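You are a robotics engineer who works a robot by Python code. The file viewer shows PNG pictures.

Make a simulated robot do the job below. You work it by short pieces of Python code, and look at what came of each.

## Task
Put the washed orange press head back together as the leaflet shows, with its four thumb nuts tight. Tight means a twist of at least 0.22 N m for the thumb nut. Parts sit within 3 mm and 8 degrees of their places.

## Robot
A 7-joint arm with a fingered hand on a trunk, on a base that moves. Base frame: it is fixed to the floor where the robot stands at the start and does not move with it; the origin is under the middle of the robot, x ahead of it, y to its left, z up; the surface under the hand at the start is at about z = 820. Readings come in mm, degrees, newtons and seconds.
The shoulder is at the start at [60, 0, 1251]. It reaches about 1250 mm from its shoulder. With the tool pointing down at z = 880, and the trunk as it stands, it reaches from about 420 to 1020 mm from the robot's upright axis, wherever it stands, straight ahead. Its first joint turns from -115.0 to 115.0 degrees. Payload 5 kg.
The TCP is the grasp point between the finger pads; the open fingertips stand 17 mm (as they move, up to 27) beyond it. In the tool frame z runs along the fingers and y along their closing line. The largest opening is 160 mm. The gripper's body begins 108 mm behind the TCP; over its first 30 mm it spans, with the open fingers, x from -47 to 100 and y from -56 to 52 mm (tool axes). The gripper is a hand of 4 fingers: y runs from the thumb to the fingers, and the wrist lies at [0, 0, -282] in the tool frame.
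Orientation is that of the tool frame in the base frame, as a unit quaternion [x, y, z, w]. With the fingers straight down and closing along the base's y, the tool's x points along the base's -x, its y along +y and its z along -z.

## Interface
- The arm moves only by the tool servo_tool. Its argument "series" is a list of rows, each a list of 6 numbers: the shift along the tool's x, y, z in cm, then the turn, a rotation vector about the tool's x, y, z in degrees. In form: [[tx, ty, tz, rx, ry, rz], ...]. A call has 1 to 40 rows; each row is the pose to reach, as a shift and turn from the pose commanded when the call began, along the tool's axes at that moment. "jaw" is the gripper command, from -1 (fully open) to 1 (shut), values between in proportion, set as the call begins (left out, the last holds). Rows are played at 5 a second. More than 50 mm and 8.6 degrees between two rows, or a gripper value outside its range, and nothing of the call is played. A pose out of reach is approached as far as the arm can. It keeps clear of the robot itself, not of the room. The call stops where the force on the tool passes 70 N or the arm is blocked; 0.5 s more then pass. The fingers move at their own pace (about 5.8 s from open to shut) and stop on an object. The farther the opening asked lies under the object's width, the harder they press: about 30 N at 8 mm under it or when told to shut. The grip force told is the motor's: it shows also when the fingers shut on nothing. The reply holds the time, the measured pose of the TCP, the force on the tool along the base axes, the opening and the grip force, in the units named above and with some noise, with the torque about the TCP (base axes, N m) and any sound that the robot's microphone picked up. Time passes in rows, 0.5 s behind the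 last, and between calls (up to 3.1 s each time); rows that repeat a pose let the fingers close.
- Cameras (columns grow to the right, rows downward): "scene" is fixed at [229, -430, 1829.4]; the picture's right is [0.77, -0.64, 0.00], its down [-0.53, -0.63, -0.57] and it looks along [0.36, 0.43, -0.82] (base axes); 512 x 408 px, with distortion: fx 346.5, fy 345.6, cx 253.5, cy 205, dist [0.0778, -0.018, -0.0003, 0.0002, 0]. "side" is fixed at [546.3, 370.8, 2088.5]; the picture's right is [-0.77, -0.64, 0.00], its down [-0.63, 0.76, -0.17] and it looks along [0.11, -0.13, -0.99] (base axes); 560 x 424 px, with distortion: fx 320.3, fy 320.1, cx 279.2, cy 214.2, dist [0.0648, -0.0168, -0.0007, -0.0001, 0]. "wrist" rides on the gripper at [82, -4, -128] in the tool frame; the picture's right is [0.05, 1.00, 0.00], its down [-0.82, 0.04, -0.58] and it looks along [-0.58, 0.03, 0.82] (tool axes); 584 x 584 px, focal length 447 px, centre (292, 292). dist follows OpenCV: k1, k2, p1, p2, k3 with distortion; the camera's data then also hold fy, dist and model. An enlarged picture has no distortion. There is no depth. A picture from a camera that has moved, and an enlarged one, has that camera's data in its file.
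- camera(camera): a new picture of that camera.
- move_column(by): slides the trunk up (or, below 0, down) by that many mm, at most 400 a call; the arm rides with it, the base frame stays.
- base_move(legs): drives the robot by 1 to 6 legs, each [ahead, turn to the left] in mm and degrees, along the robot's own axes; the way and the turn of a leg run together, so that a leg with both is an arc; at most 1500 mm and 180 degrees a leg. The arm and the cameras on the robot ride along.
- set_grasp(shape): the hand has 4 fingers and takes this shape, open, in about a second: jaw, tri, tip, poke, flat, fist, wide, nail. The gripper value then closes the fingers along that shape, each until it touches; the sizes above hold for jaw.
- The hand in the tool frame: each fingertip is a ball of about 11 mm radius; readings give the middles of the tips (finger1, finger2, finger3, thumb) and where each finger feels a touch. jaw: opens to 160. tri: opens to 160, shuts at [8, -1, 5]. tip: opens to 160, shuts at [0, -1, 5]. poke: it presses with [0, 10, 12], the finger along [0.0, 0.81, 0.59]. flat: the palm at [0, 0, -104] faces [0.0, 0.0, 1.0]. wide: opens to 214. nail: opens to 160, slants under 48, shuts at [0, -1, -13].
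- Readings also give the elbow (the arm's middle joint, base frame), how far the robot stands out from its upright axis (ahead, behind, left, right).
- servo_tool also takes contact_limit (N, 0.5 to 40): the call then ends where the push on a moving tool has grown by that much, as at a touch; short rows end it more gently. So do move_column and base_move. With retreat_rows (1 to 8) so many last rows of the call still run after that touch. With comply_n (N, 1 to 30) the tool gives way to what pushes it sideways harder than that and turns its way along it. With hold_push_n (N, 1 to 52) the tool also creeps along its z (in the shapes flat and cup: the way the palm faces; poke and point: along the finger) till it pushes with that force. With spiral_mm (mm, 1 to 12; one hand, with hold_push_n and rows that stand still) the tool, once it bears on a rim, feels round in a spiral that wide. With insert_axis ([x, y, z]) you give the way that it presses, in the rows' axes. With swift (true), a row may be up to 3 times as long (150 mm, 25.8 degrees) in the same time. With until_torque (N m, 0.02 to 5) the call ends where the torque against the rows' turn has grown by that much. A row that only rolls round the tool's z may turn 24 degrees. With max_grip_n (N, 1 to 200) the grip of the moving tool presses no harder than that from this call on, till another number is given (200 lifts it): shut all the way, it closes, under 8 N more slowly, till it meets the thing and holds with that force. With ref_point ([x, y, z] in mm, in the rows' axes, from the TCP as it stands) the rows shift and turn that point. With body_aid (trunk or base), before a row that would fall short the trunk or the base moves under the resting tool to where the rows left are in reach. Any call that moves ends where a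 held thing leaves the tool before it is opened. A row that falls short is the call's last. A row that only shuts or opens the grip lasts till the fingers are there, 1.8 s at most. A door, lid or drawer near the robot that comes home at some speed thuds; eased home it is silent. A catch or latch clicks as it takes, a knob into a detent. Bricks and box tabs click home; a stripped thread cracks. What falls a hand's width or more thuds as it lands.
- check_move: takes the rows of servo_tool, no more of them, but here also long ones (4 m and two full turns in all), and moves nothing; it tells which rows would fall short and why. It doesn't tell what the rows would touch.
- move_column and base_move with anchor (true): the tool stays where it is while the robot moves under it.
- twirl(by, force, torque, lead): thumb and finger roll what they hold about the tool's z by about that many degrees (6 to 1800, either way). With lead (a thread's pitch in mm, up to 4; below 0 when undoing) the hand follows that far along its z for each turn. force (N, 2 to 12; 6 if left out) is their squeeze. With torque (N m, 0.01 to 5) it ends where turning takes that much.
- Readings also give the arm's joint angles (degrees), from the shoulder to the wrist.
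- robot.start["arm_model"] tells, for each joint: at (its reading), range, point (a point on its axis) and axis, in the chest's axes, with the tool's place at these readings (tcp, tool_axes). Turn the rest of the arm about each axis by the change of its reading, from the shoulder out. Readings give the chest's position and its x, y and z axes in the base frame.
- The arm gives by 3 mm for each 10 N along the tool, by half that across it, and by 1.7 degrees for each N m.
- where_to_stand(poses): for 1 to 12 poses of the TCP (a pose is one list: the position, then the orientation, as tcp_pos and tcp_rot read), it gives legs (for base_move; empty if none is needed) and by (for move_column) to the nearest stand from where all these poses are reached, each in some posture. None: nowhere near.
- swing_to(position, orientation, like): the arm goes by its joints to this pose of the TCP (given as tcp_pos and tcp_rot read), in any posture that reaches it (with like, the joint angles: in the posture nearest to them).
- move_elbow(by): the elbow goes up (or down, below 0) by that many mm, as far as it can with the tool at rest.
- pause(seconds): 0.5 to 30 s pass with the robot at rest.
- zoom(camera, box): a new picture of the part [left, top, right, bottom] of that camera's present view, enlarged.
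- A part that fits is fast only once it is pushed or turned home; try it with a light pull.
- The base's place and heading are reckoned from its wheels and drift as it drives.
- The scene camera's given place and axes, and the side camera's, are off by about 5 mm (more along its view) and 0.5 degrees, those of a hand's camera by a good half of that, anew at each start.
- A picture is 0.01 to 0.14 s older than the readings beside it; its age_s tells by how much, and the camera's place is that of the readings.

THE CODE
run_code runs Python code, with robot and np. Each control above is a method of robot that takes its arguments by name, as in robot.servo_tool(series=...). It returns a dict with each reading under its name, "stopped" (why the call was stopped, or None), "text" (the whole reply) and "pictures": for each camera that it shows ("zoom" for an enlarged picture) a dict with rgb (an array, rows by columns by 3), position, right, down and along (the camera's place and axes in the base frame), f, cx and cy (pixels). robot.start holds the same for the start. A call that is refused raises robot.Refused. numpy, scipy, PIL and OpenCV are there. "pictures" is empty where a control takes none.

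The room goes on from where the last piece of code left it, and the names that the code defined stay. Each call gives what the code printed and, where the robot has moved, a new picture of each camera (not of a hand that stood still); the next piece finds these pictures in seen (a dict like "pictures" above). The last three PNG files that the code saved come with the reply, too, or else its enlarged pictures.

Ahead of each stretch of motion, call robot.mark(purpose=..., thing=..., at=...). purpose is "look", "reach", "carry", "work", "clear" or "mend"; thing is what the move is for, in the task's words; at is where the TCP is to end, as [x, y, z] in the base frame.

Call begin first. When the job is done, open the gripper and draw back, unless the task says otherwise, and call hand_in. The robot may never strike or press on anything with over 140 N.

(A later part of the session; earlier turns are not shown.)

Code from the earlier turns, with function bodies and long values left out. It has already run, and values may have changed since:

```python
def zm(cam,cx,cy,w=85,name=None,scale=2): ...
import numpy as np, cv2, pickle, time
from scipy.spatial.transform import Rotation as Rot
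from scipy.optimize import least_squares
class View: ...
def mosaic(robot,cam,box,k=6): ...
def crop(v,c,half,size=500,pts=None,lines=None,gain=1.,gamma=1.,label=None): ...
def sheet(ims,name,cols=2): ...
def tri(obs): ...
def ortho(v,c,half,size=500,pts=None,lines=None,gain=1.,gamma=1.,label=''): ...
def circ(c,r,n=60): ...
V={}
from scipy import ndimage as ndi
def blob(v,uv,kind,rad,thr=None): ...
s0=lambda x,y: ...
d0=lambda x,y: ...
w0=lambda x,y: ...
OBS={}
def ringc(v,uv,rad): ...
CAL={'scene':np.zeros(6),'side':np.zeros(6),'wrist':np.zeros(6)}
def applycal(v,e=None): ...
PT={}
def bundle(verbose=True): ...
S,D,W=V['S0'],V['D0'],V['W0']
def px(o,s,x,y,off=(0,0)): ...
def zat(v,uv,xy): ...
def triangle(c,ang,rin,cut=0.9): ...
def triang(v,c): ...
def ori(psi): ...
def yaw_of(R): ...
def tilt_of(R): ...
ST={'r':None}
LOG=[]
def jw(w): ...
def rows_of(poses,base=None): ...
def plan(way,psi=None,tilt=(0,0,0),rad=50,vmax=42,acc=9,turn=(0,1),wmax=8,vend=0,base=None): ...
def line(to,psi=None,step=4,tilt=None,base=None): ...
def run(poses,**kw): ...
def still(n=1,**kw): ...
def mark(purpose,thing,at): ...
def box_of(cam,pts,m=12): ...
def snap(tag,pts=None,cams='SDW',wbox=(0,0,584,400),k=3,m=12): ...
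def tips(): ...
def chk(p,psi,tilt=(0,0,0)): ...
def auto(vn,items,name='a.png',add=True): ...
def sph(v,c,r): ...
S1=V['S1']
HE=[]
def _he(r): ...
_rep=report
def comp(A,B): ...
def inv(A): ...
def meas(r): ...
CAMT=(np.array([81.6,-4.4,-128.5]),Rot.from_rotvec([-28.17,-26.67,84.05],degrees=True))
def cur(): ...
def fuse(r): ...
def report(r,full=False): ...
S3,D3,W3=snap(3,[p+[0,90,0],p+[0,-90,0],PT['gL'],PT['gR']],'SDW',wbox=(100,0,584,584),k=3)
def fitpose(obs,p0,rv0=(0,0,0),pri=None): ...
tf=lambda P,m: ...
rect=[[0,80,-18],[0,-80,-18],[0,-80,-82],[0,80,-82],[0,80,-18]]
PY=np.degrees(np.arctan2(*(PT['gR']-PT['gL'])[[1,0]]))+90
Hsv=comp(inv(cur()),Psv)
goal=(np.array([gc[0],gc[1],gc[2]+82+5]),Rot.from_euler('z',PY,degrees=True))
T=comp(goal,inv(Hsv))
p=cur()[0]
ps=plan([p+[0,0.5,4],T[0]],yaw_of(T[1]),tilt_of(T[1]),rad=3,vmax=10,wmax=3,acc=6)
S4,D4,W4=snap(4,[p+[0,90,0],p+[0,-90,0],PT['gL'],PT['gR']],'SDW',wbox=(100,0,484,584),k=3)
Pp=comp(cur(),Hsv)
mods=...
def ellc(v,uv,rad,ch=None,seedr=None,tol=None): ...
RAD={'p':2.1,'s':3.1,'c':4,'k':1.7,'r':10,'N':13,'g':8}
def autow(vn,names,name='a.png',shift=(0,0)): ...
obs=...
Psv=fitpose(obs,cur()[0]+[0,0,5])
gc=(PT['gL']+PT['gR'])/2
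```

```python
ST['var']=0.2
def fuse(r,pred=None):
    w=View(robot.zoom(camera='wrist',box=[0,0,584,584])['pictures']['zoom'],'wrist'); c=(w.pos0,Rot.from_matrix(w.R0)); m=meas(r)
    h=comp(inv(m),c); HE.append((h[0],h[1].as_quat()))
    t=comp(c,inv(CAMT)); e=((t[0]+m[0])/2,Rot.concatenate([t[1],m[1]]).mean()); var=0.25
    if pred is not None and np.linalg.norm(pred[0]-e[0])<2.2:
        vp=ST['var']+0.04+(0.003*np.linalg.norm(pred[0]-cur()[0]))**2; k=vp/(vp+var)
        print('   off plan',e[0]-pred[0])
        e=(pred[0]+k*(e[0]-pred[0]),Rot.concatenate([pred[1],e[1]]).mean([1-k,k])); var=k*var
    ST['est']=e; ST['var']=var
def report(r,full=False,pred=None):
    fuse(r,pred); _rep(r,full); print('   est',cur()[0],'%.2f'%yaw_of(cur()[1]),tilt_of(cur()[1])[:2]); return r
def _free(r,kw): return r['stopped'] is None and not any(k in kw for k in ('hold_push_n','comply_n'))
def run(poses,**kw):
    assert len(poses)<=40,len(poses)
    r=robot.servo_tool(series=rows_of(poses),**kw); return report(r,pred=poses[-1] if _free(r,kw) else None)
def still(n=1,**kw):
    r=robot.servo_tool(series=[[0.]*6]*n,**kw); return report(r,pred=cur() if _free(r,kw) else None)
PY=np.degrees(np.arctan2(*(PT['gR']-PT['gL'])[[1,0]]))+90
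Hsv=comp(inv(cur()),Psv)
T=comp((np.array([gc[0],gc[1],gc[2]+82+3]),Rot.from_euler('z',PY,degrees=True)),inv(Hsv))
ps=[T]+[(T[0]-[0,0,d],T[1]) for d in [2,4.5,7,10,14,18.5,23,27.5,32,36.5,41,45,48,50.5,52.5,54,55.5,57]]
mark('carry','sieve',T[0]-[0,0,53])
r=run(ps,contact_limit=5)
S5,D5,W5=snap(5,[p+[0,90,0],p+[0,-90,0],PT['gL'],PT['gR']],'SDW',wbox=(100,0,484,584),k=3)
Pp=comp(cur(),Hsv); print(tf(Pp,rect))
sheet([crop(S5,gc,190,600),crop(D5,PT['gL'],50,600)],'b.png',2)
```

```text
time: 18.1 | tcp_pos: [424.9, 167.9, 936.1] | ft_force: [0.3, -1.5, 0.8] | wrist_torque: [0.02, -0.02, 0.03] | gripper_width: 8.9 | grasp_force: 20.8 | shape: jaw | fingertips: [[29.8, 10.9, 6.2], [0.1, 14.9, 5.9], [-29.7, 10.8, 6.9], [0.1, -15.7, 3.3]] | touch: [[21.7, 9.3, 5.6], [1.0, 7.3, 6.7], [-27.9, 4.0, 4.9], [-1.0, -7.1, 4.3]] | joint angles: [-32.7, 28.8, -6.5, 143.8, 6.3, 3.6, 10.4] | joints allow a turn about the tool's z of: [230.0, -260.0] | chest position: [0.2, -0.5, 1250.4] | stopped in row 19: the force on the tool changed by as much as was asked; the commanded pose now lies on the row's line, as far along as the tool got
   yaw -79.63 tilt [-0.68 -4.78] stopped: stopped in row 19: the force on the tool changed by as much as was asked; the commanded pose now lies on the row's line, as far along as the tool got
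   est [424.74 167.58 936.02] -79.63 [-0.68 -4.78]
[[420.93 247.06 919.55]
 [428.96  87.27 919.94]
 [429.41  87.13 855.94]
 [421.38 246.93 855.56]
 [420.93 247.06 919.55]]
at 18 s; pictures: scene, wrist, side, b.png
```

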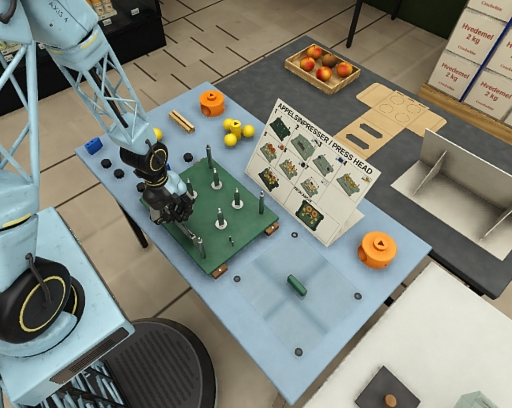

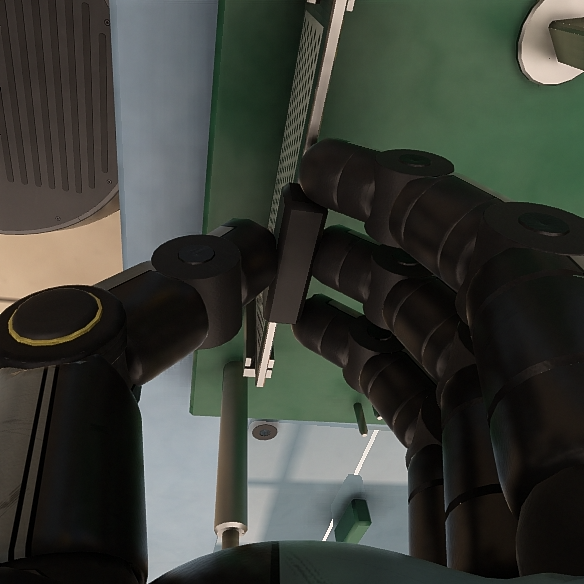

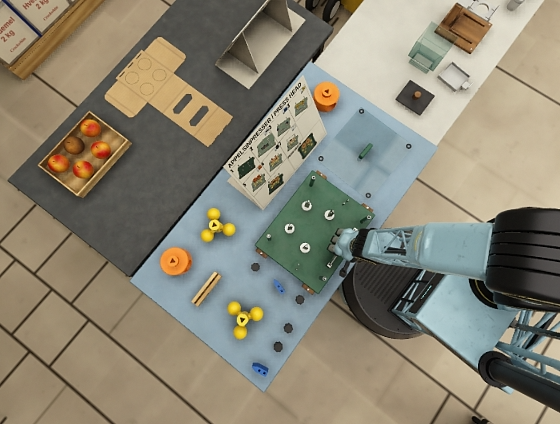

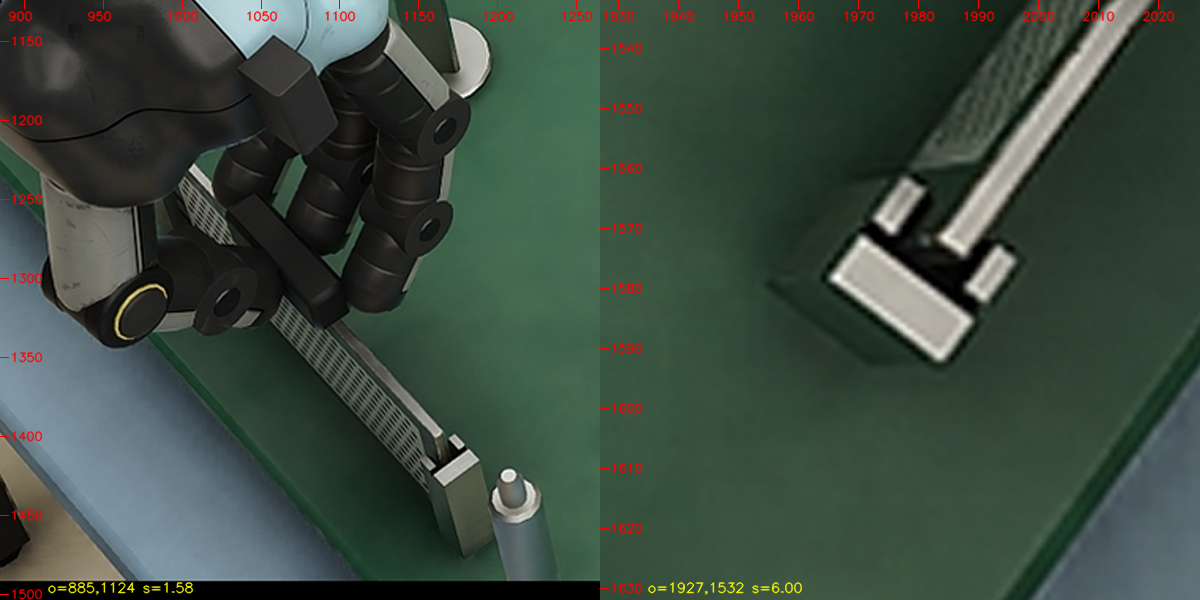

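```python
def intool(v,uv,x,T):
    o=T[1].inv().apply(v.pos-T[0]); d=T[1].inv().apply(v.ray(*uv)); return o+d*(x-o[0])/d[0]
T1=meas(LOG[0])
for n,q,x in [('th knuckle',(858,476),-14),('th edge',(812,476),-14),('th dist',(942,565),-12),('f pip',(1342,308),-41),('f pip edge',(1375,300),-41),('f dip',(1338,450),-41),('f dip edge',(1367,440),-41)]:
    print(n,intool(S1,px((907,344),700/300,*q,(700,0)),x,T1))
for n,q,x in [('th knuckle',(138,293),-14),('th dist',(244,302),-12),('f pip',(540,135),-41),('f dip',(504,254),-41)]:
    print(n,intool(S3,px((879,1091),700/380,*q),x,S3.tcp))
print('balls',tri([(S,s0(262,353)),(D,d0(447,783))]),tri([(S,s0(298,309)),(D,d0(380,766))]),PT['Y1'])
for n in ['B1o','B1i','kLo','kLi','B2o','B2i','kRo','kRi']: print(n,PT[n])
```

```text
th knuckle [-14.   -68.74 -54.34]
th edge [-14.   -81.14 -60.64]
th dist [-12.   -50.56 -15.76]
f pip [-41.    66.34 -54.24]
f pip edge [-41.    76.94 -51.67]
f dip [-41.    58.31 -13.4 ]
f dip edge [-41.    67.94 -11.81]
th knuckle [-14.   -53.72 -50.25]
th dist [-12.   -28.33 -18.37]
f pip [-41.    49.14 -49.14]
f dip [-41.    31.58 -12.72]
balls (array([513.19, 556.3 , 849.21]), [0.12178745576693528, 0.12178745576701941]) (array([590.06, 594.67, 850.24]), [0.770249506164689, 0.7702495061646247]) [540.06 597.76 891.56]
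B1o [494.68 431.73 863.76]
B1i [514.   426.75 863.76]
kLo [501.9  336.12 881.73]
kLi [507.75 317.01 881.72]
B2o [361.25 687.58 863.79]
B2i [380.63 692.49 863.78]
kRo [517.17   4.97 881.71]
kRi [521.3   24.54 881.71]
at 18 s; pictures: none, as the robot has not moved
```

```python
GC=np.array([0,-1,4.3])
def hand(c,psi,roll=4.8,gc=None):
    R=ori(psi); f=R.apply([0,1,0]); t=roll*np.cross(f,[0,0,1]); R=Rot.from_rotvec(t,degrees=True)*R
    return np.asarray(c,float)-R.apply(GC if gc is None else gc),R
def frame2(a,b):
    d=PT[b]-PT[a]; return PT[a].copy(),Rot.from_euler('z',np.arctan2(d[1],d[0]))
def zang(R): return R.as_euler('xyz',degrees=True)[2]
def arc(T,h,rad=[(60,80),(80,90)],turn=(0.1,0.85),**kw):
    p=cur()[0]; return plan([[p[0],p[1],h],[T[0][0],T[0][1],h],T[0]],yaw_of(T[1]),tilt_of(T[1]),rad=rad,turn=turn,**kw)
def showp(ps): print(np.array([np.r_[q,yaw_of(R)] for q,R in ps]).round(0).astype(int).tolist())
mark('clear','sieve',cur()[0])
r=still(2,jaw=jw(38))
FB=frame2('B1o','B1i')
T=hand(tf(FB,[12.5,0,-16]),zang(FB[1]))
ps=arc(T,1035,acc=8); showp(ps)
mark('reach','blue wedge',T[0])
r=run(ps)
S6,W6=snap(6,[T[0],gc],'SW',wbox=(0,0,584,584),k=3)
blue=[[-10,9,0],[30,9,0],[50,3,0],[50,-3,0],[30,-9,0],[-10,-9,0],[-10,9,0]]
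autow('W6',['B1o','B1i','N1'])
sheet([crop(S6,T[0],160,600),crop(S6,gc,190,600,lines=[tf((np.array([gc[0],gc[1],gc[2]+32]),Rot.from_euler('z',PY,degrees=True)),rect)])],'b.png',2)
```

```text
off plan [-1.07 -0.32  0.09]
time: 19.8 | tcp_pos: [423.3, 167.9, 936.4] | ft_force: [0.4, -0.3, -0.9] | mean force: [0.09, 0.47, 0.5] | wrist_torque: [-0.02, -0.01, -0.03] | gripper_width: 38.0 | grasp_force: 0.1 | shape: jaw | fingertips: [[29.6, 30.7, 6.3], [0.7, 29.0, 6.6], [-29.1, 29.2, 6.4], [-1.0, -32.1, 3.9]] | joint angles: [-32.8, 28.8, -6.6, 143.9, 6.3, 3.6, 10.5] | joints allow a turn about the tool's z of: [230.0, -260.0] | chest position: [0.3, -0.5, 1250.4]
   yaw -79.66 tilt [-0.7  -4.78] stopped: None
   est [424.17 167.41 936.07] -79.66 [-0.7  -4.78]
[[424, 167, 941, -80], [424, 167, 953, -80], [424, 167, 973, -80], [426, 172, 1000, -79], [432, 194, 1025, -75], [443, 228, 1034, -68], [455, 263, 1035, -60], [466, 299, 1035, -52], [477, 335, 1035, -45], [488, 370, 1034, -37], [499, 403, 1020, -29], [505, 423, 990, -22], [507, 429, 951, -16], [507, 429, 916, -14], [507, 429, 889, -14], [507, 429, 869, -14], [507, 429, 857, -14], [507, 429, 852, -14]]
time: 23.8 | tcp_pos: [504.7, 429.3, 851.9] | ft_force: [-0.5, -0.3, 0.7] | wrist_torque: [-0.01, -0.01, -0.01] | gripper_width: 38.0 | grasp_force: 0.1 | shape: jaw | fingertips: [[29.6, 30.7, 6.3], [0.4, 29.4, 5.5], [-29.1, 29.2, 6.4], [-1.0, -32.1, 3.9]] | joint angles: [-36.6, 48.6, 7.5, 111.8, -9.8, 16.3, -24.8] | joints allow a turn about the tool's z of: [260.0, -200.0] | chest position: [0.2, -0.4, 1250.4]
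   yaw -14.51 tilt [ 4.63 -1.  ] stopped: None
   est [504.63 429.49 851.63] -14.51 [ 4.63 -1.  ]
B1o [ -7.63 -18.41]; B1i [ -5.93 -14.98]; N1 [ 5.57 -7.29];
at 24 s; pictures: scene, wrist, side, a.png, b.png
```

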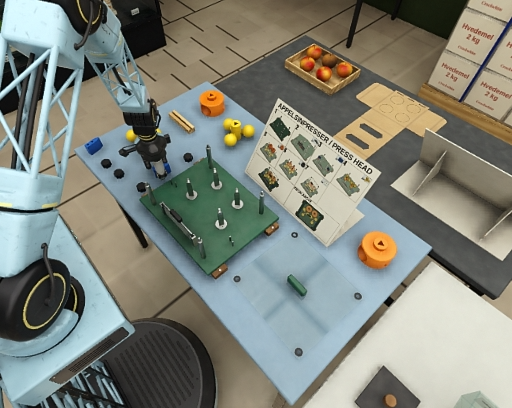

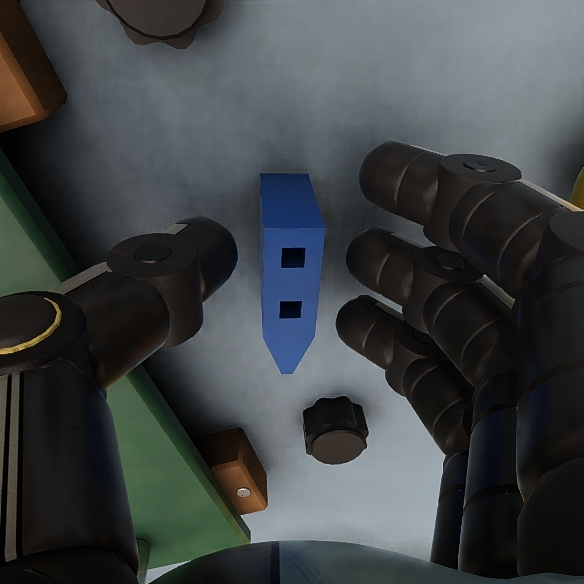

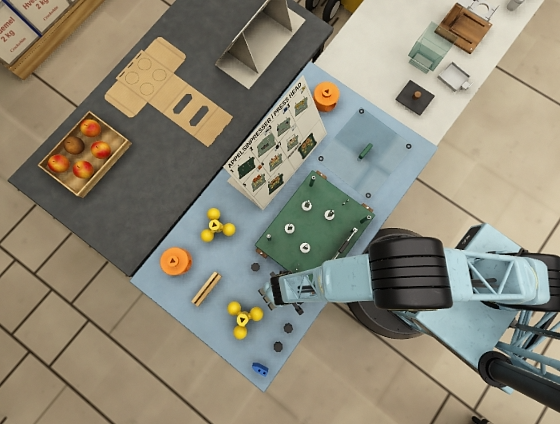

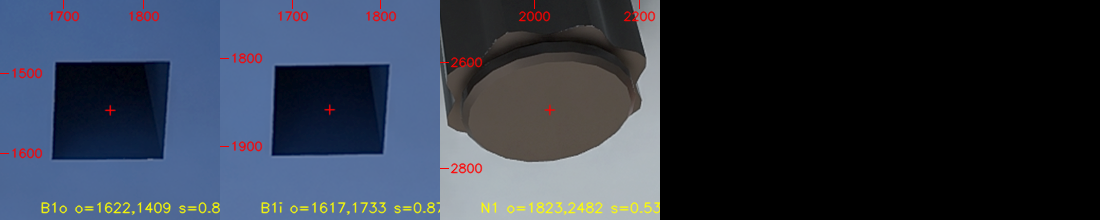

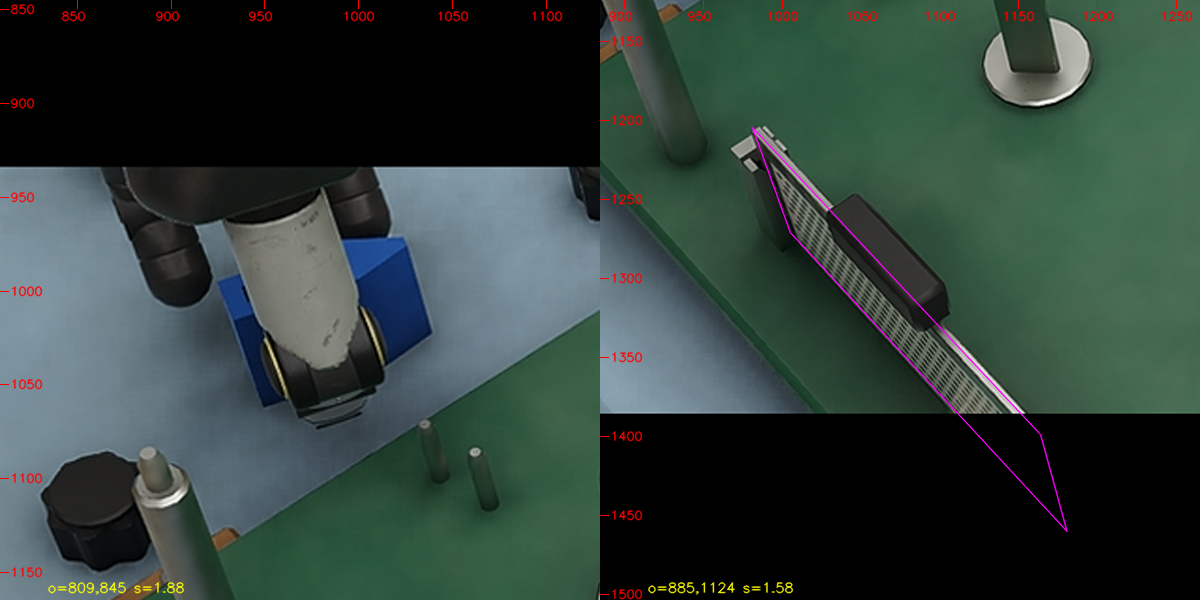

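```python
autow('W6',['cFL'])
bundle(False); print(W6.e,CAL['wrist'],np.mean([h[0] for h in HE],0))
def toolview(v):
    """the hand camera's picture as a view in the tool frame"""
    import copy; t=copy.copy(v); t.pos0=CAMT[0].copy(); t.R0=CAMT[1].as_matrix(); applycal(t,np.zeros(6)); return t
def tcp_from(v):
    t=toolview(v); return comp((v.pos,Rot.from_matrix(v.R)),inv((t.pos,Rot.from_matrix(t.R))))
Tv=tcp_from(W6); print(Tv[0],yaw_of(Tv[1]),tilt_of(Tv[1]))
FB=frame2('B1o','B1i'); T=hand(tf(FB,[12.5,0,-16]),zang(FB[1])); print(T[0],yaw_of(T[1]),tilt_of(T[1]))
ST['est']=Tv
mark('reach','blue wedge',T[0])
r=run([T,T,T,T,T,T],jaw=jw(13))
```

```text
cFL [-1.61 -3.63]; 
[ 0.14  0.27  0.57  0.01 -0.03  0.05] [ 0.26  0.41  0.08 -0.29 -0.17  0.26] [  81.35   -4.57 -128.29]
[505.1  429.67 851.06] -14.465583103431571 [ 4.66 -0.94  0.  ]
[506.34 428.6  851.9 ] -14.328289097984378 [ 4.65 -1.19  0.  ]
   off plan [-0.6   0.01  0.61]
time: 25.4 | tcp_pos: [506.7, 428.2, 852.8] | ft_force: [0.1, -0.5, 0.0] | mean force: [0.03, -0.29, 0.11] | wrist_torque: [0.05, 0.02, -0.01] | gripper_width: 14.2 | grasp_force: 6.7 | shape: jaw | fingertips: [[30.1, 15.4, 4.7], [0.0, 20.2, 7.2], [-30.7, 14.7, 6.6], [0.6, -17.2, 2.6]] | touch: [[20.9, 13.6, 5.0], [1.7, 11.4, 4.9], [-27.3, 6.8, 4.1], [-1.1, -7.0, 4.9]] | joint angles: [-36.4, 48.5, 7.6, 111.7, -9.9, 16.4, -24.9] | joints allow a turn about the tool's z of: [260.0, -200.0] | chest position: [0.3, -0.3, 1250.4]
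   yaw -14.45 tilt [ 4.64 -1.08] stopped: None
   est [506.02 428.61 852.23] -14.45 [ 4.64 -1.08]
at 25 s; pictures: scene, wrist, side, a.png
```

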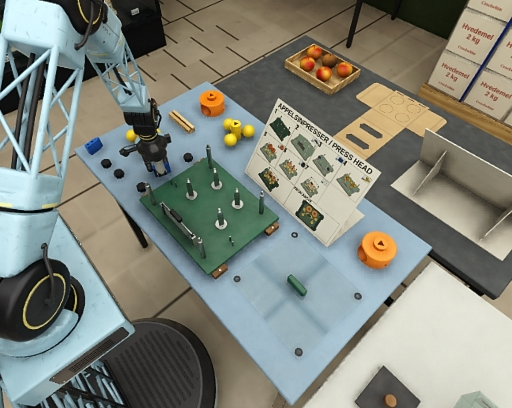

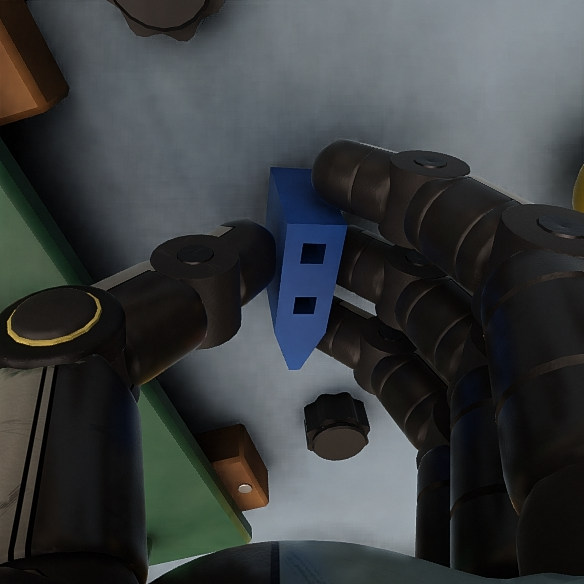

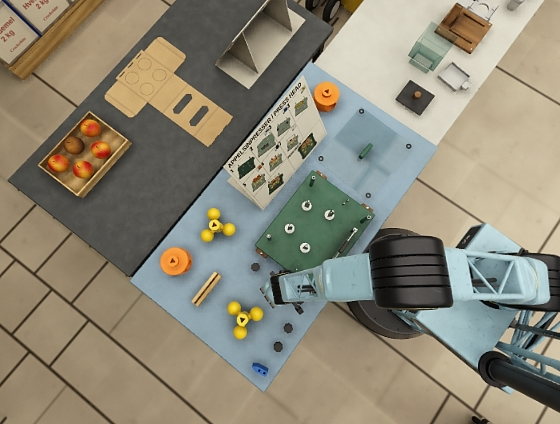

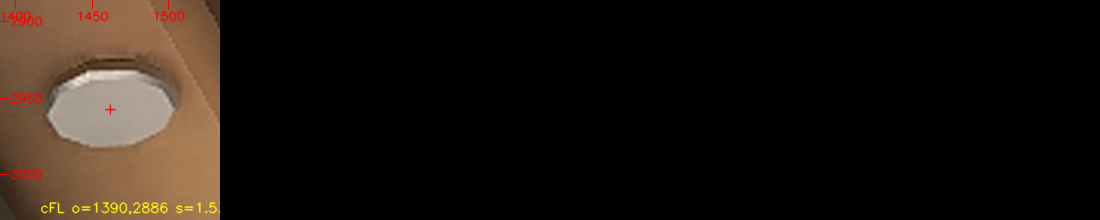

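```python
def segs(poly,step=1.,trim=0.8):
    P=[];Tn=[]; poly=np.array(poly,float)
    for a,b in zip(poly[:-1],poly[1:]):
        L=np.linalg.norm(b-a); u=(b-a)/L
        for s in np.arange(trim,L-trim+1e-6,step): P.append(a+u*s); Tn.append(u)
    return np.array(P).reshape(-1,3),np.array(Tn).reshape(-1,3)
def ringpts(c,r,n=60,a0=0,a1=360):
    a=np.radians(np.linspace(a0,a1,n,endpoint=False)); return np.array(c)+r*np.stack([np.cos(a),np.sin(a),0*a],1),np.stack([-np.sin(a),np.cos(a),0*a],1)
def cat(*ms): return np.vstack([m[0] for m in ms]),np.vstack([m[1] for m in ms])
def edgefit(views,P,ranges=(30,15,8,5),pri=None,minj=4,verbose=True):
    """views: list of (view,(points,tangents)) or (view, fn(pose)->(points,tangents))"""
    for rg in ranges:
        data=[]
        for v,m in views:
            M,Tn=m(P) if callable(m) else m
            r_=rg if v.cam=='wrist' else max(2.5,rg/4)
            X=tf(P,M); uv=v.proj(X); t=v.proj(X+0.1*P[1].apply(Tn))-uv; t/=np.linalg.norm(t,axis=1)[:,None]; n=np.stack([-t[:,1],t[:,0]],1)
            s=np.arange(-r_-2,r_+2.01,0.25); prof=0
            for o in (-2,-1,0,1,2):
                g=(uv[:,None]+s[None,:,None]*n[:,None]+o*(1 if v.cam=='wrist' else .4)*t[:,None]-0.5).astype(np.float32)
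                prof=prof+cv2.remap(v.rgb,g[...,0],g[...,1],cv2.INTER_LINEAR).astype(float)/5
            d=np.linalg.norm(ndi.gaussian_filter1d(prof,5 if v.cam=='wrist' else 2.5,axis=1,order=1),axis=2)*4
            d=d[:,8:-8]; s=s[8:-8]; k=(d*np.exp(-0.5*(s/r_)**2)).argmax(1); ok=(d[np.arange(len(k)),k]>minj)&(k>0)&(k<len(s)-1)
            data.append((v,M[ok],(uv+s[k][:,None]*n)[ok],n[ok]))
        def f(x):
            Q=(P[0]+x[:3],Rot.from_rotvec(x[3:],degrees=True)*P[1])
            r=[((v.proj(tf(Q,M))-q)*n).sum(1)/(1.5 if v.cam=='wrist' else .4) for v,M,q,n in data if len(M)]
            r.append(x/[10,10,10,10,10,10])
            if pri is not None: r.append(np.repeat(pri(Q)/10,100))
            return np.concatenate(r)
        sol=least_squares(f,np.zeros(6),loss='cauchy',f_scale=max(1,rg/6))
        x=sol.x; P=(P[0]+x[:3],Rot.from_rotvec(x[3:],degrees=True)*P[1])
    nn=sum(len(d[1]) for d in data)
    if verbose: print('edges',[len(d[1]) for d in data],'inl',int((abs(sol.fun[:nn])<1).sum()),'sd',np.sqrt(np.diag(np.linalg.pinv(sol.jac.T@sol.jac))))
    return P
W7,=snap(7,None,'W',wbox=(195,140,389,400),k=3)
FB=frame2('B1o','B1i')
sq=lambda x,h=3.7:[[x-h,-h,0],[x+h,-h,0],[x+h,h,0],[x-h,h,0],[x-h,-h,0]]
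back=[[-10,9,0],[-10,9,-44],[-10,-9,-44],[-10,-9,0]]
sheet([crop(W6,(1752,1630),680,1000,lines=[tf(FB,m) for m in (blue,sq(0),sq(20),back)],gamma=.6)],'a.png',1)
sheet([crop(W7,(1752,1630),680,1000,gamma=.6)],'b.png',1)
```

```text
at 25 s; pictures: a.png, b.png
```

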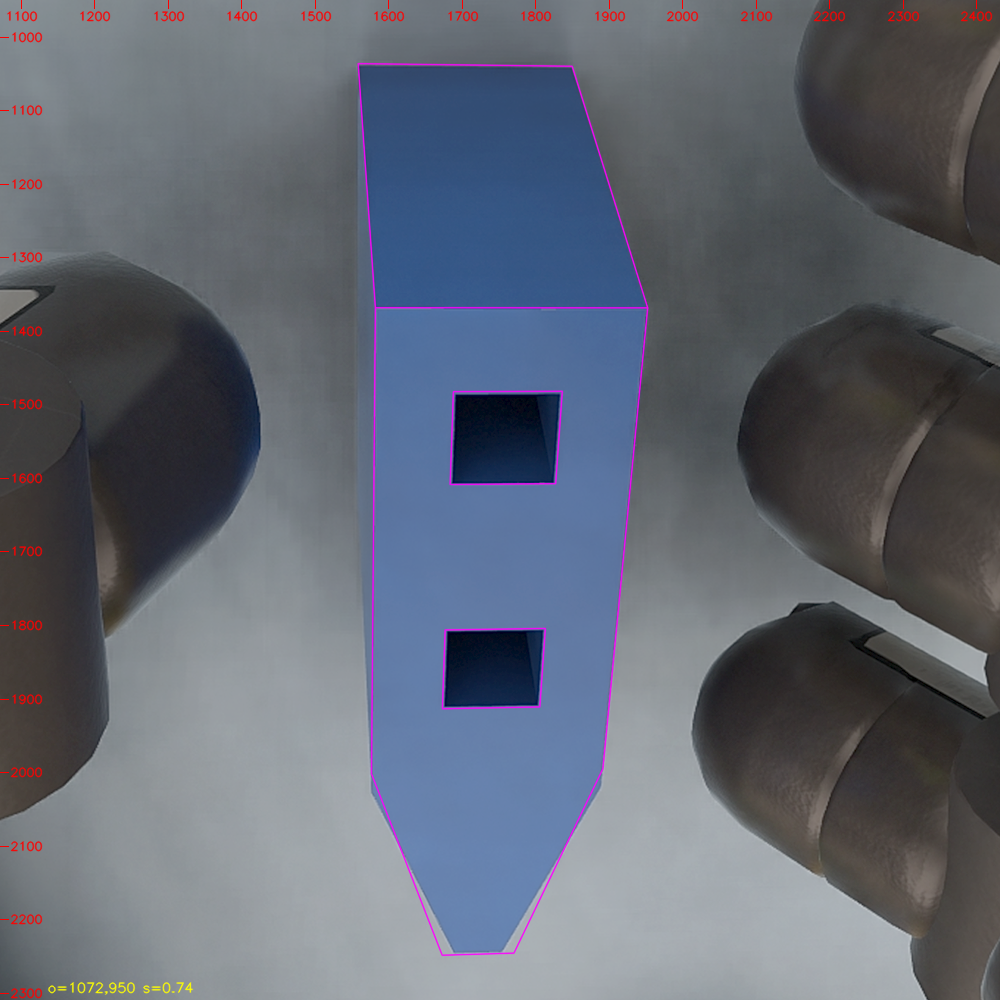

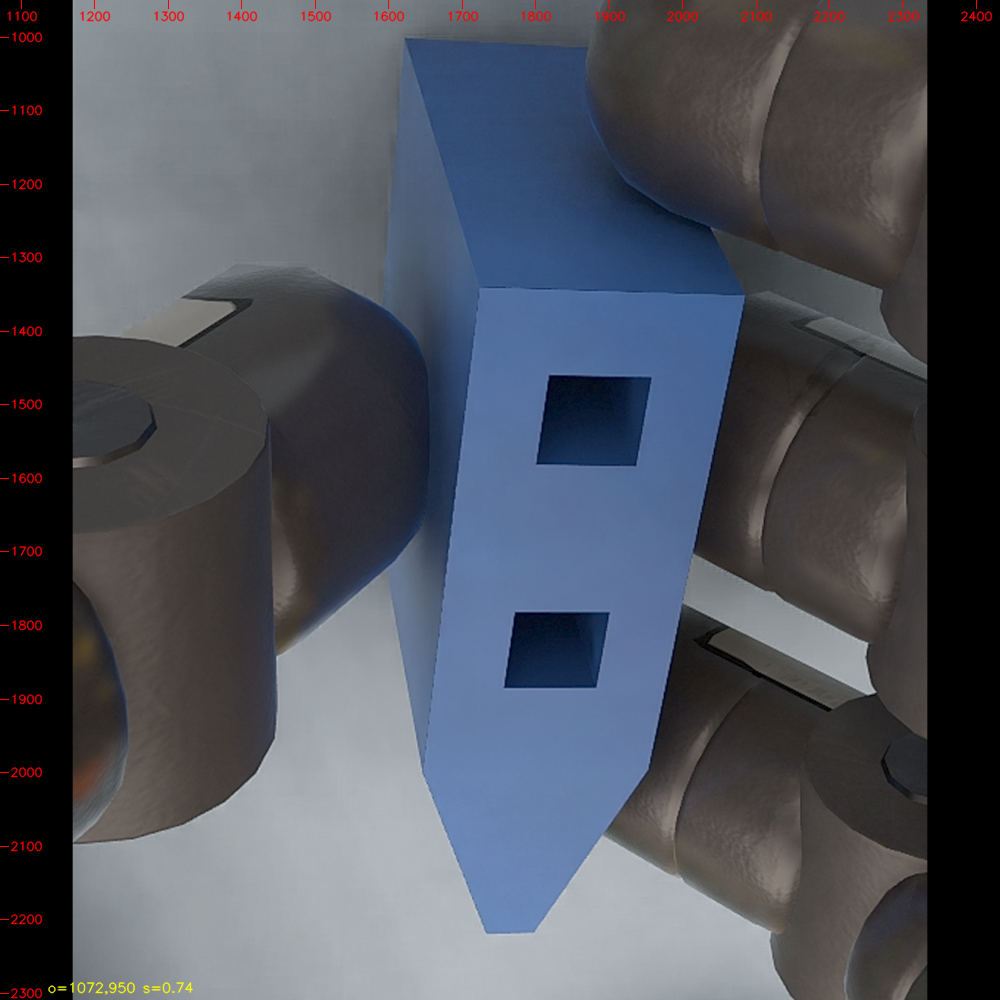

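```python
blue=[[-10,9,0],[32,9,0],[50,2,0],[50,-2,0],[32,-9,0],[-10,-9,0],[-10,9,0]]
sq=lambda x,h=3.6:[[x-h,-h,0],[x+h,-h,0],[x+h,h,0],[x-h,h,0],[x-h,-h,0]]
tv=toolview(W7); q=lambda x,y:px((1072,950),1000/1360,x,y)
def fitpose2(obs,P):
    def f(x):
        Q=(P[0]+x[:3],Rot.from_rotvec(x[3:],degrees=True)*P[1])
        return np.concatenate([(v.proj(tf(Q,m))-uv)/(1.5 if v.cam=='wrist' else 0.4) for v,m,uv in obs]+[x/20])
    s=least_squares(f,np.zeros(6)); print('res',s.fun[:-6]); x=s.x
    return (P[0]+x[:3],Rot.from_rotvec(x[3:],degrees=True)*P[1])
Hb=comp(inv(cur()),FB)
Hb=fitpose2([(tv,[-10,-9,0],q(480,288)),(tv,[-10,9,0],q(743,295)),(tv,[-10,-9,-44],q(405,38)),(tv,[50,-2,0],q(486,933)),(tv,[50,2,0],q(535,932)),(tv,[32,9,0],q(649,769))],Hb)
Mb=cat(segs(blue),segs(sq(0),.5),segs(sq(20),.5),segs([[-10,-9,0],[-10,-9,-44],[-10,4,-44]],.5))
Hb=edgefit([(tv,Mb)],Hb,(8,5))
Pw=comp(cur(),Hb); print(Pw[0],Pw[1].as_euler('xyz',degrees=True))
FK=frame2('kLo','kLi')
T=comp((FK[0]+[0,0,44+9],FK[1]),inv(Hb)); print(T[0],yaw_of(T[1]),tilt_of(T[1]))
ps=arc(T,965,rad=[(60,50),(50,30)],turn=(0.15,0.85),acc=7); showp(ps)
# clearance of the hand to the fixed posts along the way
def handpts(w,shape='jaw'):
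    h=w/2; P=[]
    def link(a,b,ra,rb):
        for t in np.linspace(0,1,6): P.append(list(np.array(a)*(1-t)+np.array(b)*t)+[ra*(1-t)+rb*t])
    ch=[(0,-12-h,4),(0,-25-.8*h,-17),(0,-51.5-.54*h,-52),(0,-35,-110)]
    for a,b,ra,rb in zip(ch[:-1],ch[1:],(12,13,15),(13,15,16)): link(a,b,ra,rb)
    for x in (-30,0,30):
        ch=[(x,10+h,6),(x,27.5+.95*h,-13),(x,46.5+.62*h,-51),(x,37,-110)]
        if shape!='jaw' and x: ch=[(x,y,z) for y,z in SPLAY]
        for a,b in zip(ch[:-1],ch[1:]): link(a,b,12,12.5)
    for x in (-35,0,35,85):
        for y in ((-40,0,38) if x<80 else (-4,)): P.append([x,y,-123,15])
    return np.array(P,float)
def obstacles():
    o=[(n,PT[n],8) for n in ['pFL','pNL','pFR','pNR']]+[(n,PT[n],10) for n in ['sYL','sYR','sOL','sOR']]+[(n,PT[n],3) for n in ['kLo','kLi','kRo','kRi']]
    o+=[('sieve',PT['gL']*t+PT['gR']*(1-t)+[0,0,33 if .3<t<.7 else 15],8) for t in np.linspace(0,1,15)]
    return o+EXTRA
EXTRA=[]
def clear(ps,w,shape='jaw',extra=None,skip=()):
    H=handpts(w,shape)
    if extra is not None: H=np.vstack([H,extra])
    ps=[cur()]+list(ps); best={}
    for A,B in zip(ps[:-1],ps[1:]):
        for t in (0.33,.67,1):
            X=tf(A,H[:,:3])*(1-t)+tf(B,H[:,:3])*t
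            for n,c,r in obstacles():
                if n in skip: continue
                dr=np.linalg.norm(X[:,:2]-c[:2],axis=1)-r; dz=X[:,2]-c[2]
                d=np.where((dr>0)&(dz>0),np.hypot(dr,dz),np.maximum(dr,dz))-H[:,3]; best[n]=min(best.get(n,1e9),d.min())
            # leaflet
            a=np.array([753.,825]); u=np.array([151.,259]); L=np.linalg.norm(u); u=u/L; q=X[:,[0,2]]-a; s=np.clip(q@u,0,L)
            d=np.sqrt(((q-s[:,None]*u)**2).sum(1)+np.maximum(0,np.maximum(X[:,1]-243,-181-X[:,1]))**2)-H[:,3]; best['leaflet']=min(best.get('leaflet',1e9),d.min())
    out=sorted([(round(float(d),1),n) for n,d in best.items()])[:4]; print('clearance',out); return out[0][0]
clear(ps,18,extra=np.c_[tf(Hb,np.array(blue)-[0,0,44]),np.zeros(7)])
```

```text
res [-0.79 -0.35  1.09  0.37 -0.08  0.24  1.28  0.22 -0.62 -0.23 -0.9  -0.24]
edges [335] inl 334 sd [0.03 0.01 0.05 0.03 0.03 0.02]
[495.42 436.17 864.27] [ -3.91   0.62 -18.13]
[502.14 322.69 922.28] -69.22889717524605 [ 2.35 -8.33  0.  ]
[[506, 429, 857, -14], [506, 429, 867, -14], [506, 429, 885, -14], [506, 429, 906, -18], [506, 428, 920, -23], [506, 424, 937, -30], [505, 414, 953, -38], [505, 398, 962, -46], [504, 379, 965, -53], [504, 362, 965, -60], [503, 348, 962, -66], [502, 330, 953, -69], [502, 323, 937, -69], [502, 323, 927, -69], [502, 323, 922, -69]]
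clearance [(9.1, 'pNL'), (13.8, 'kLo'), (15.0, 'kLi'), (28.7, 'sYL')]
at 25 s; pictures: none, as the robot has not moved
```

```python
clear([T,(T[0]-[0,0,35],T[1])],15,skip=('kLo','kLi'))
mark('carry','blue wedge',T[0]-[0,0,35])
r=run(ps)
S8,W8=snap(8,[T[0],PT['pNL']],'SW',wbox=(0,0,584,584),k=3)
tv=toolview(W8)
Hb2=edgefit([(tv,Mb)],Hb,(40,30,15,8,5)); d=comp(inv(Hb),Hb2); print(d[0],d[1].as_rotvec(degrees=True))
Pw=comp(cur(),Hb2); print(Pw[0],Pw[1].as_euler('xyz',degrees=True),FK[0],zang(FK[1]))
sheet([crop(tv,(1752,1630),680,700,lines=[tf(Hb2,m) for m in (blue,sq(0),sq(20),back)],gamma=.6),crop(S8,T[0],150,700,lines=[tf(Pw,np.array(blue)-[0,0,44])])],'b.png',2)
```

```text
clearance [(9.8, 'pNL'), (28.1, 'sYL'), (33.4, 'sieve'), (80.8, 'pFL')]
   off plan [ 0.19 -0.18  0.31]
time: 28.9 | tcp_pos: [501.8, 322.8, 922.5] | ft_force: [-1.2, 0.3, -0.5] | wrist_torque: [-0.01, 0.01, 0.01] | gripper_width: 12.8 | grasp_force: 3.2 | shape: jaw | fingertips: [[30.2, 15.9, 5.6], [-0.1, 19.1, 7.4], [-30.7, 14.7, 6.6], [-0.7, -18.3, 4.1]] | touch: [[21.8, 11.7, 5.9], [1.0, 11.2, 5.7], [-26.1, 7.4, 4.8], [-1.1, -6.5, 4.5]] | joint angles: [-44.8, 36.5, -8.2, 126.5, 9.1, 9.3, 8.6] | joints allow a turn about the tool's z of: [220.0, -260.0] | chest position: [0.3, -0.4, 1250.4]
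   yaw -69.08 tilt [ 2.28 -8.36] stopped: None
   est [502.25 322.59 922.46] -69.08 [ 2.28 -8.36]
edges [271] inl 262 sd [0.03 0.01 0.05 0.08 0.03 0.03]
[ 0.04 -1.33 -0.63] [ 2.1   0.61 -0.08]
[500.2  335.07 933.95] [  2.11   0.52 -72.86] [501.39 335.59 881.42] -72.9286102395525
at 29 s; pictures: scene, wrist, side, b.png
```

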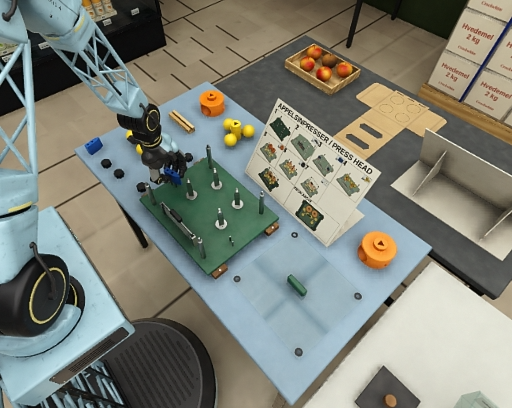

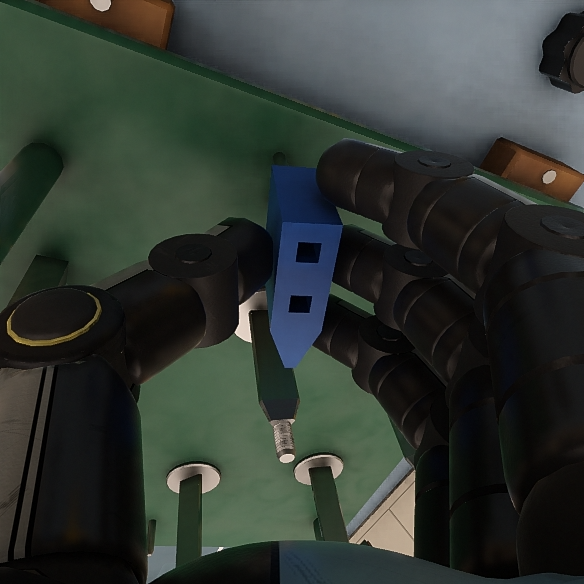

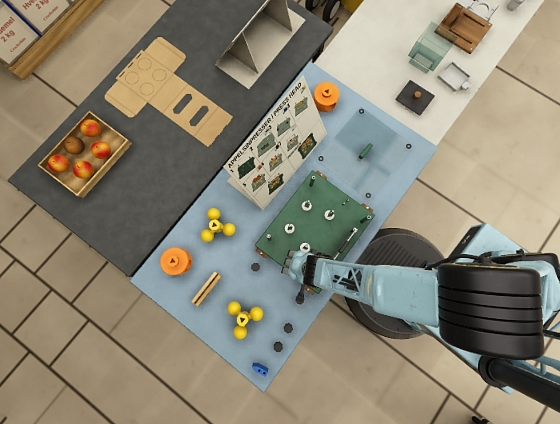

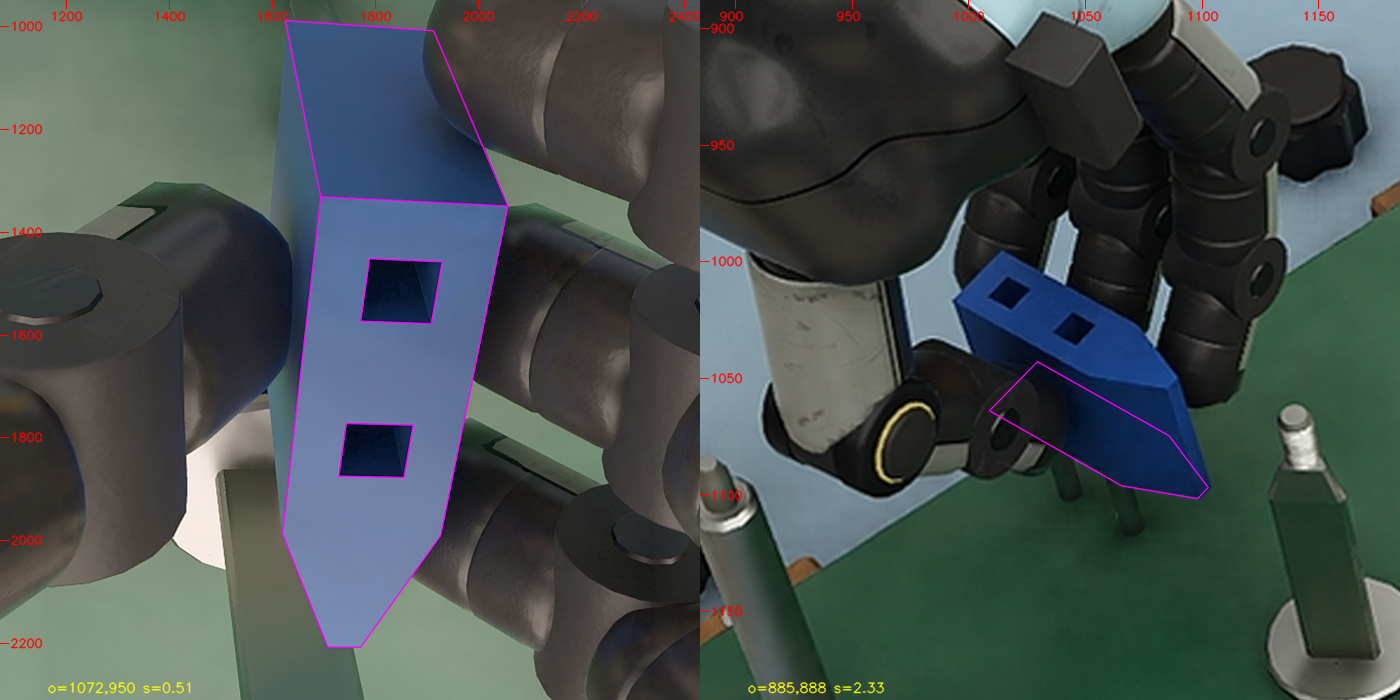

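```python
autow('W8',['cFL','sYL'])
bundle(False); print(W8.e)
Tv=tcp_from(W8); print(Tv[0]-cur()[0])
Pw=edgefit([(W8,Mb),(S8,cat(segs(blue),segs(sq(0)),segs(sq(20)),segs([[20,-9,-44],[32,-9,-44],[50,-2,-44],[50,2,-44],[50,2,0]])))],comp(Tv,Hb2),(8,5))
FK=frame2('kLo','kLi')
print(Pw[0],Pw[1].as_euler('xyz',degrees=True),'holes-pins',tf(Pw,[[0,0,-44],[20,0,-44]])-[PT['kLo'],PT['kLi']])
H=comp(inv(cur()),Pw)
T=comp((FK[0]+[0,0,44+4],FK[1]),inv(H)); print(T[0]-cur()[0],yaw_of(T[1]),tilt_of(T[1]))
assert np.linalg.norm((T[0]-cur()[0])[:2])<2.5
ps=line(T[0],yaw_of(T[1]),step=3,tilt=tilt_of(T[1]))+[(T[0]-[0,0,d],T[1]) for d in [2,4,6.5,9.5,13,17,21,24.5,27,29,30.5,32]]
mark('carry','blue wedge',T[0]-[0,0,30])
r=run(ps,contact_limit=4)
S9,W9=snap(9,[T[0],PT['pNL']],'SW',wbox=(195,140,389,400),k=3)
tv=toolview(W9)
Hb3=edgefit([(tv,Mb)],Hb2,(40,30,15,8,5)); Pw=comp(cur(),Hb3); print(Pw[0],Pw[1].as_euler('xyz',degrees=True),FK[0],zang(FK[1]))
seat=(FK[0]+[0,0,18],FK[1])
sheet([crop(tv,(1752,1630),680,700,lines=[tf(Hb3,m) for m in (blue,sq(0),sq(20),back)],gamma=.6),crop(S9,T[0],150,700,lines=[tf(seat,blue)])],'b.png',2)
```

```text
cFL [4.14 1.56]; sYL [4.37 4.24]; 
[-0.13 -0.13  0.09  0.01 -0.01  0.01]
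[ 0.46 -0.35  0.04]
edges [268, 259] inl 513 sd [0.01 0.01 0.02 0.03 0.05 0.03]
[500.62 334.6  934.14] [  2.34   0.47 -72.72] holes-pins [[ 0.81 -0.11  8.36]
 [ 0.88 -0.1   8.2 ]]
[ 0.33  0.75 -4.13] -69.24558204086134 [ 1.12 -6.27  0.  ]
   off plan [ 0.72 -0.71  0.61]
time: 32.2 | tcp_pos: [503.3, 322.4, 887.1] | ft_force: [0.9, 0.4, 2.7] | wrist_torque: [0.02, 0.03, 0.01] | gripper_width: 13.5 | grasp_force: 2.6 | shape: jaw | fingertips: [[30.0, 16.8, 5.9], [-0.2, 18.5, 6.5], [-30.1, 16.0, 4.8], [-0.6, -19.0, 4.4]] | touch: [-, [0.8, 11.4, 6.3], [-26.3, 7.2, 4.3], [-1.3, -6.6, 5.1]] | joint angles: [-43.9, 41.0, -7.3, 124.2, 9.5, 9.5, 8.7] | joints allow a turn about the tool's z of: [220.0, -260.0] | chest position: [0.2, -0.4, 1250.5]
   yaw -69.24 tilt [ 1.07 -6.31] stopped: None
   est [502.9  323.03 886.59] -69.24 [ 1.07 -6.31]
edges [260] inl 249 sd [0.04 0.01 0.06 0.07 0.04 0.03]
[500.86 335.51 898.73] [ -0.02   0.17 -72.14] [501.42 335.58 881.82] -72.92898681202352
at 32 s; pictures: scene, wrist, side, a.png, b.png
```

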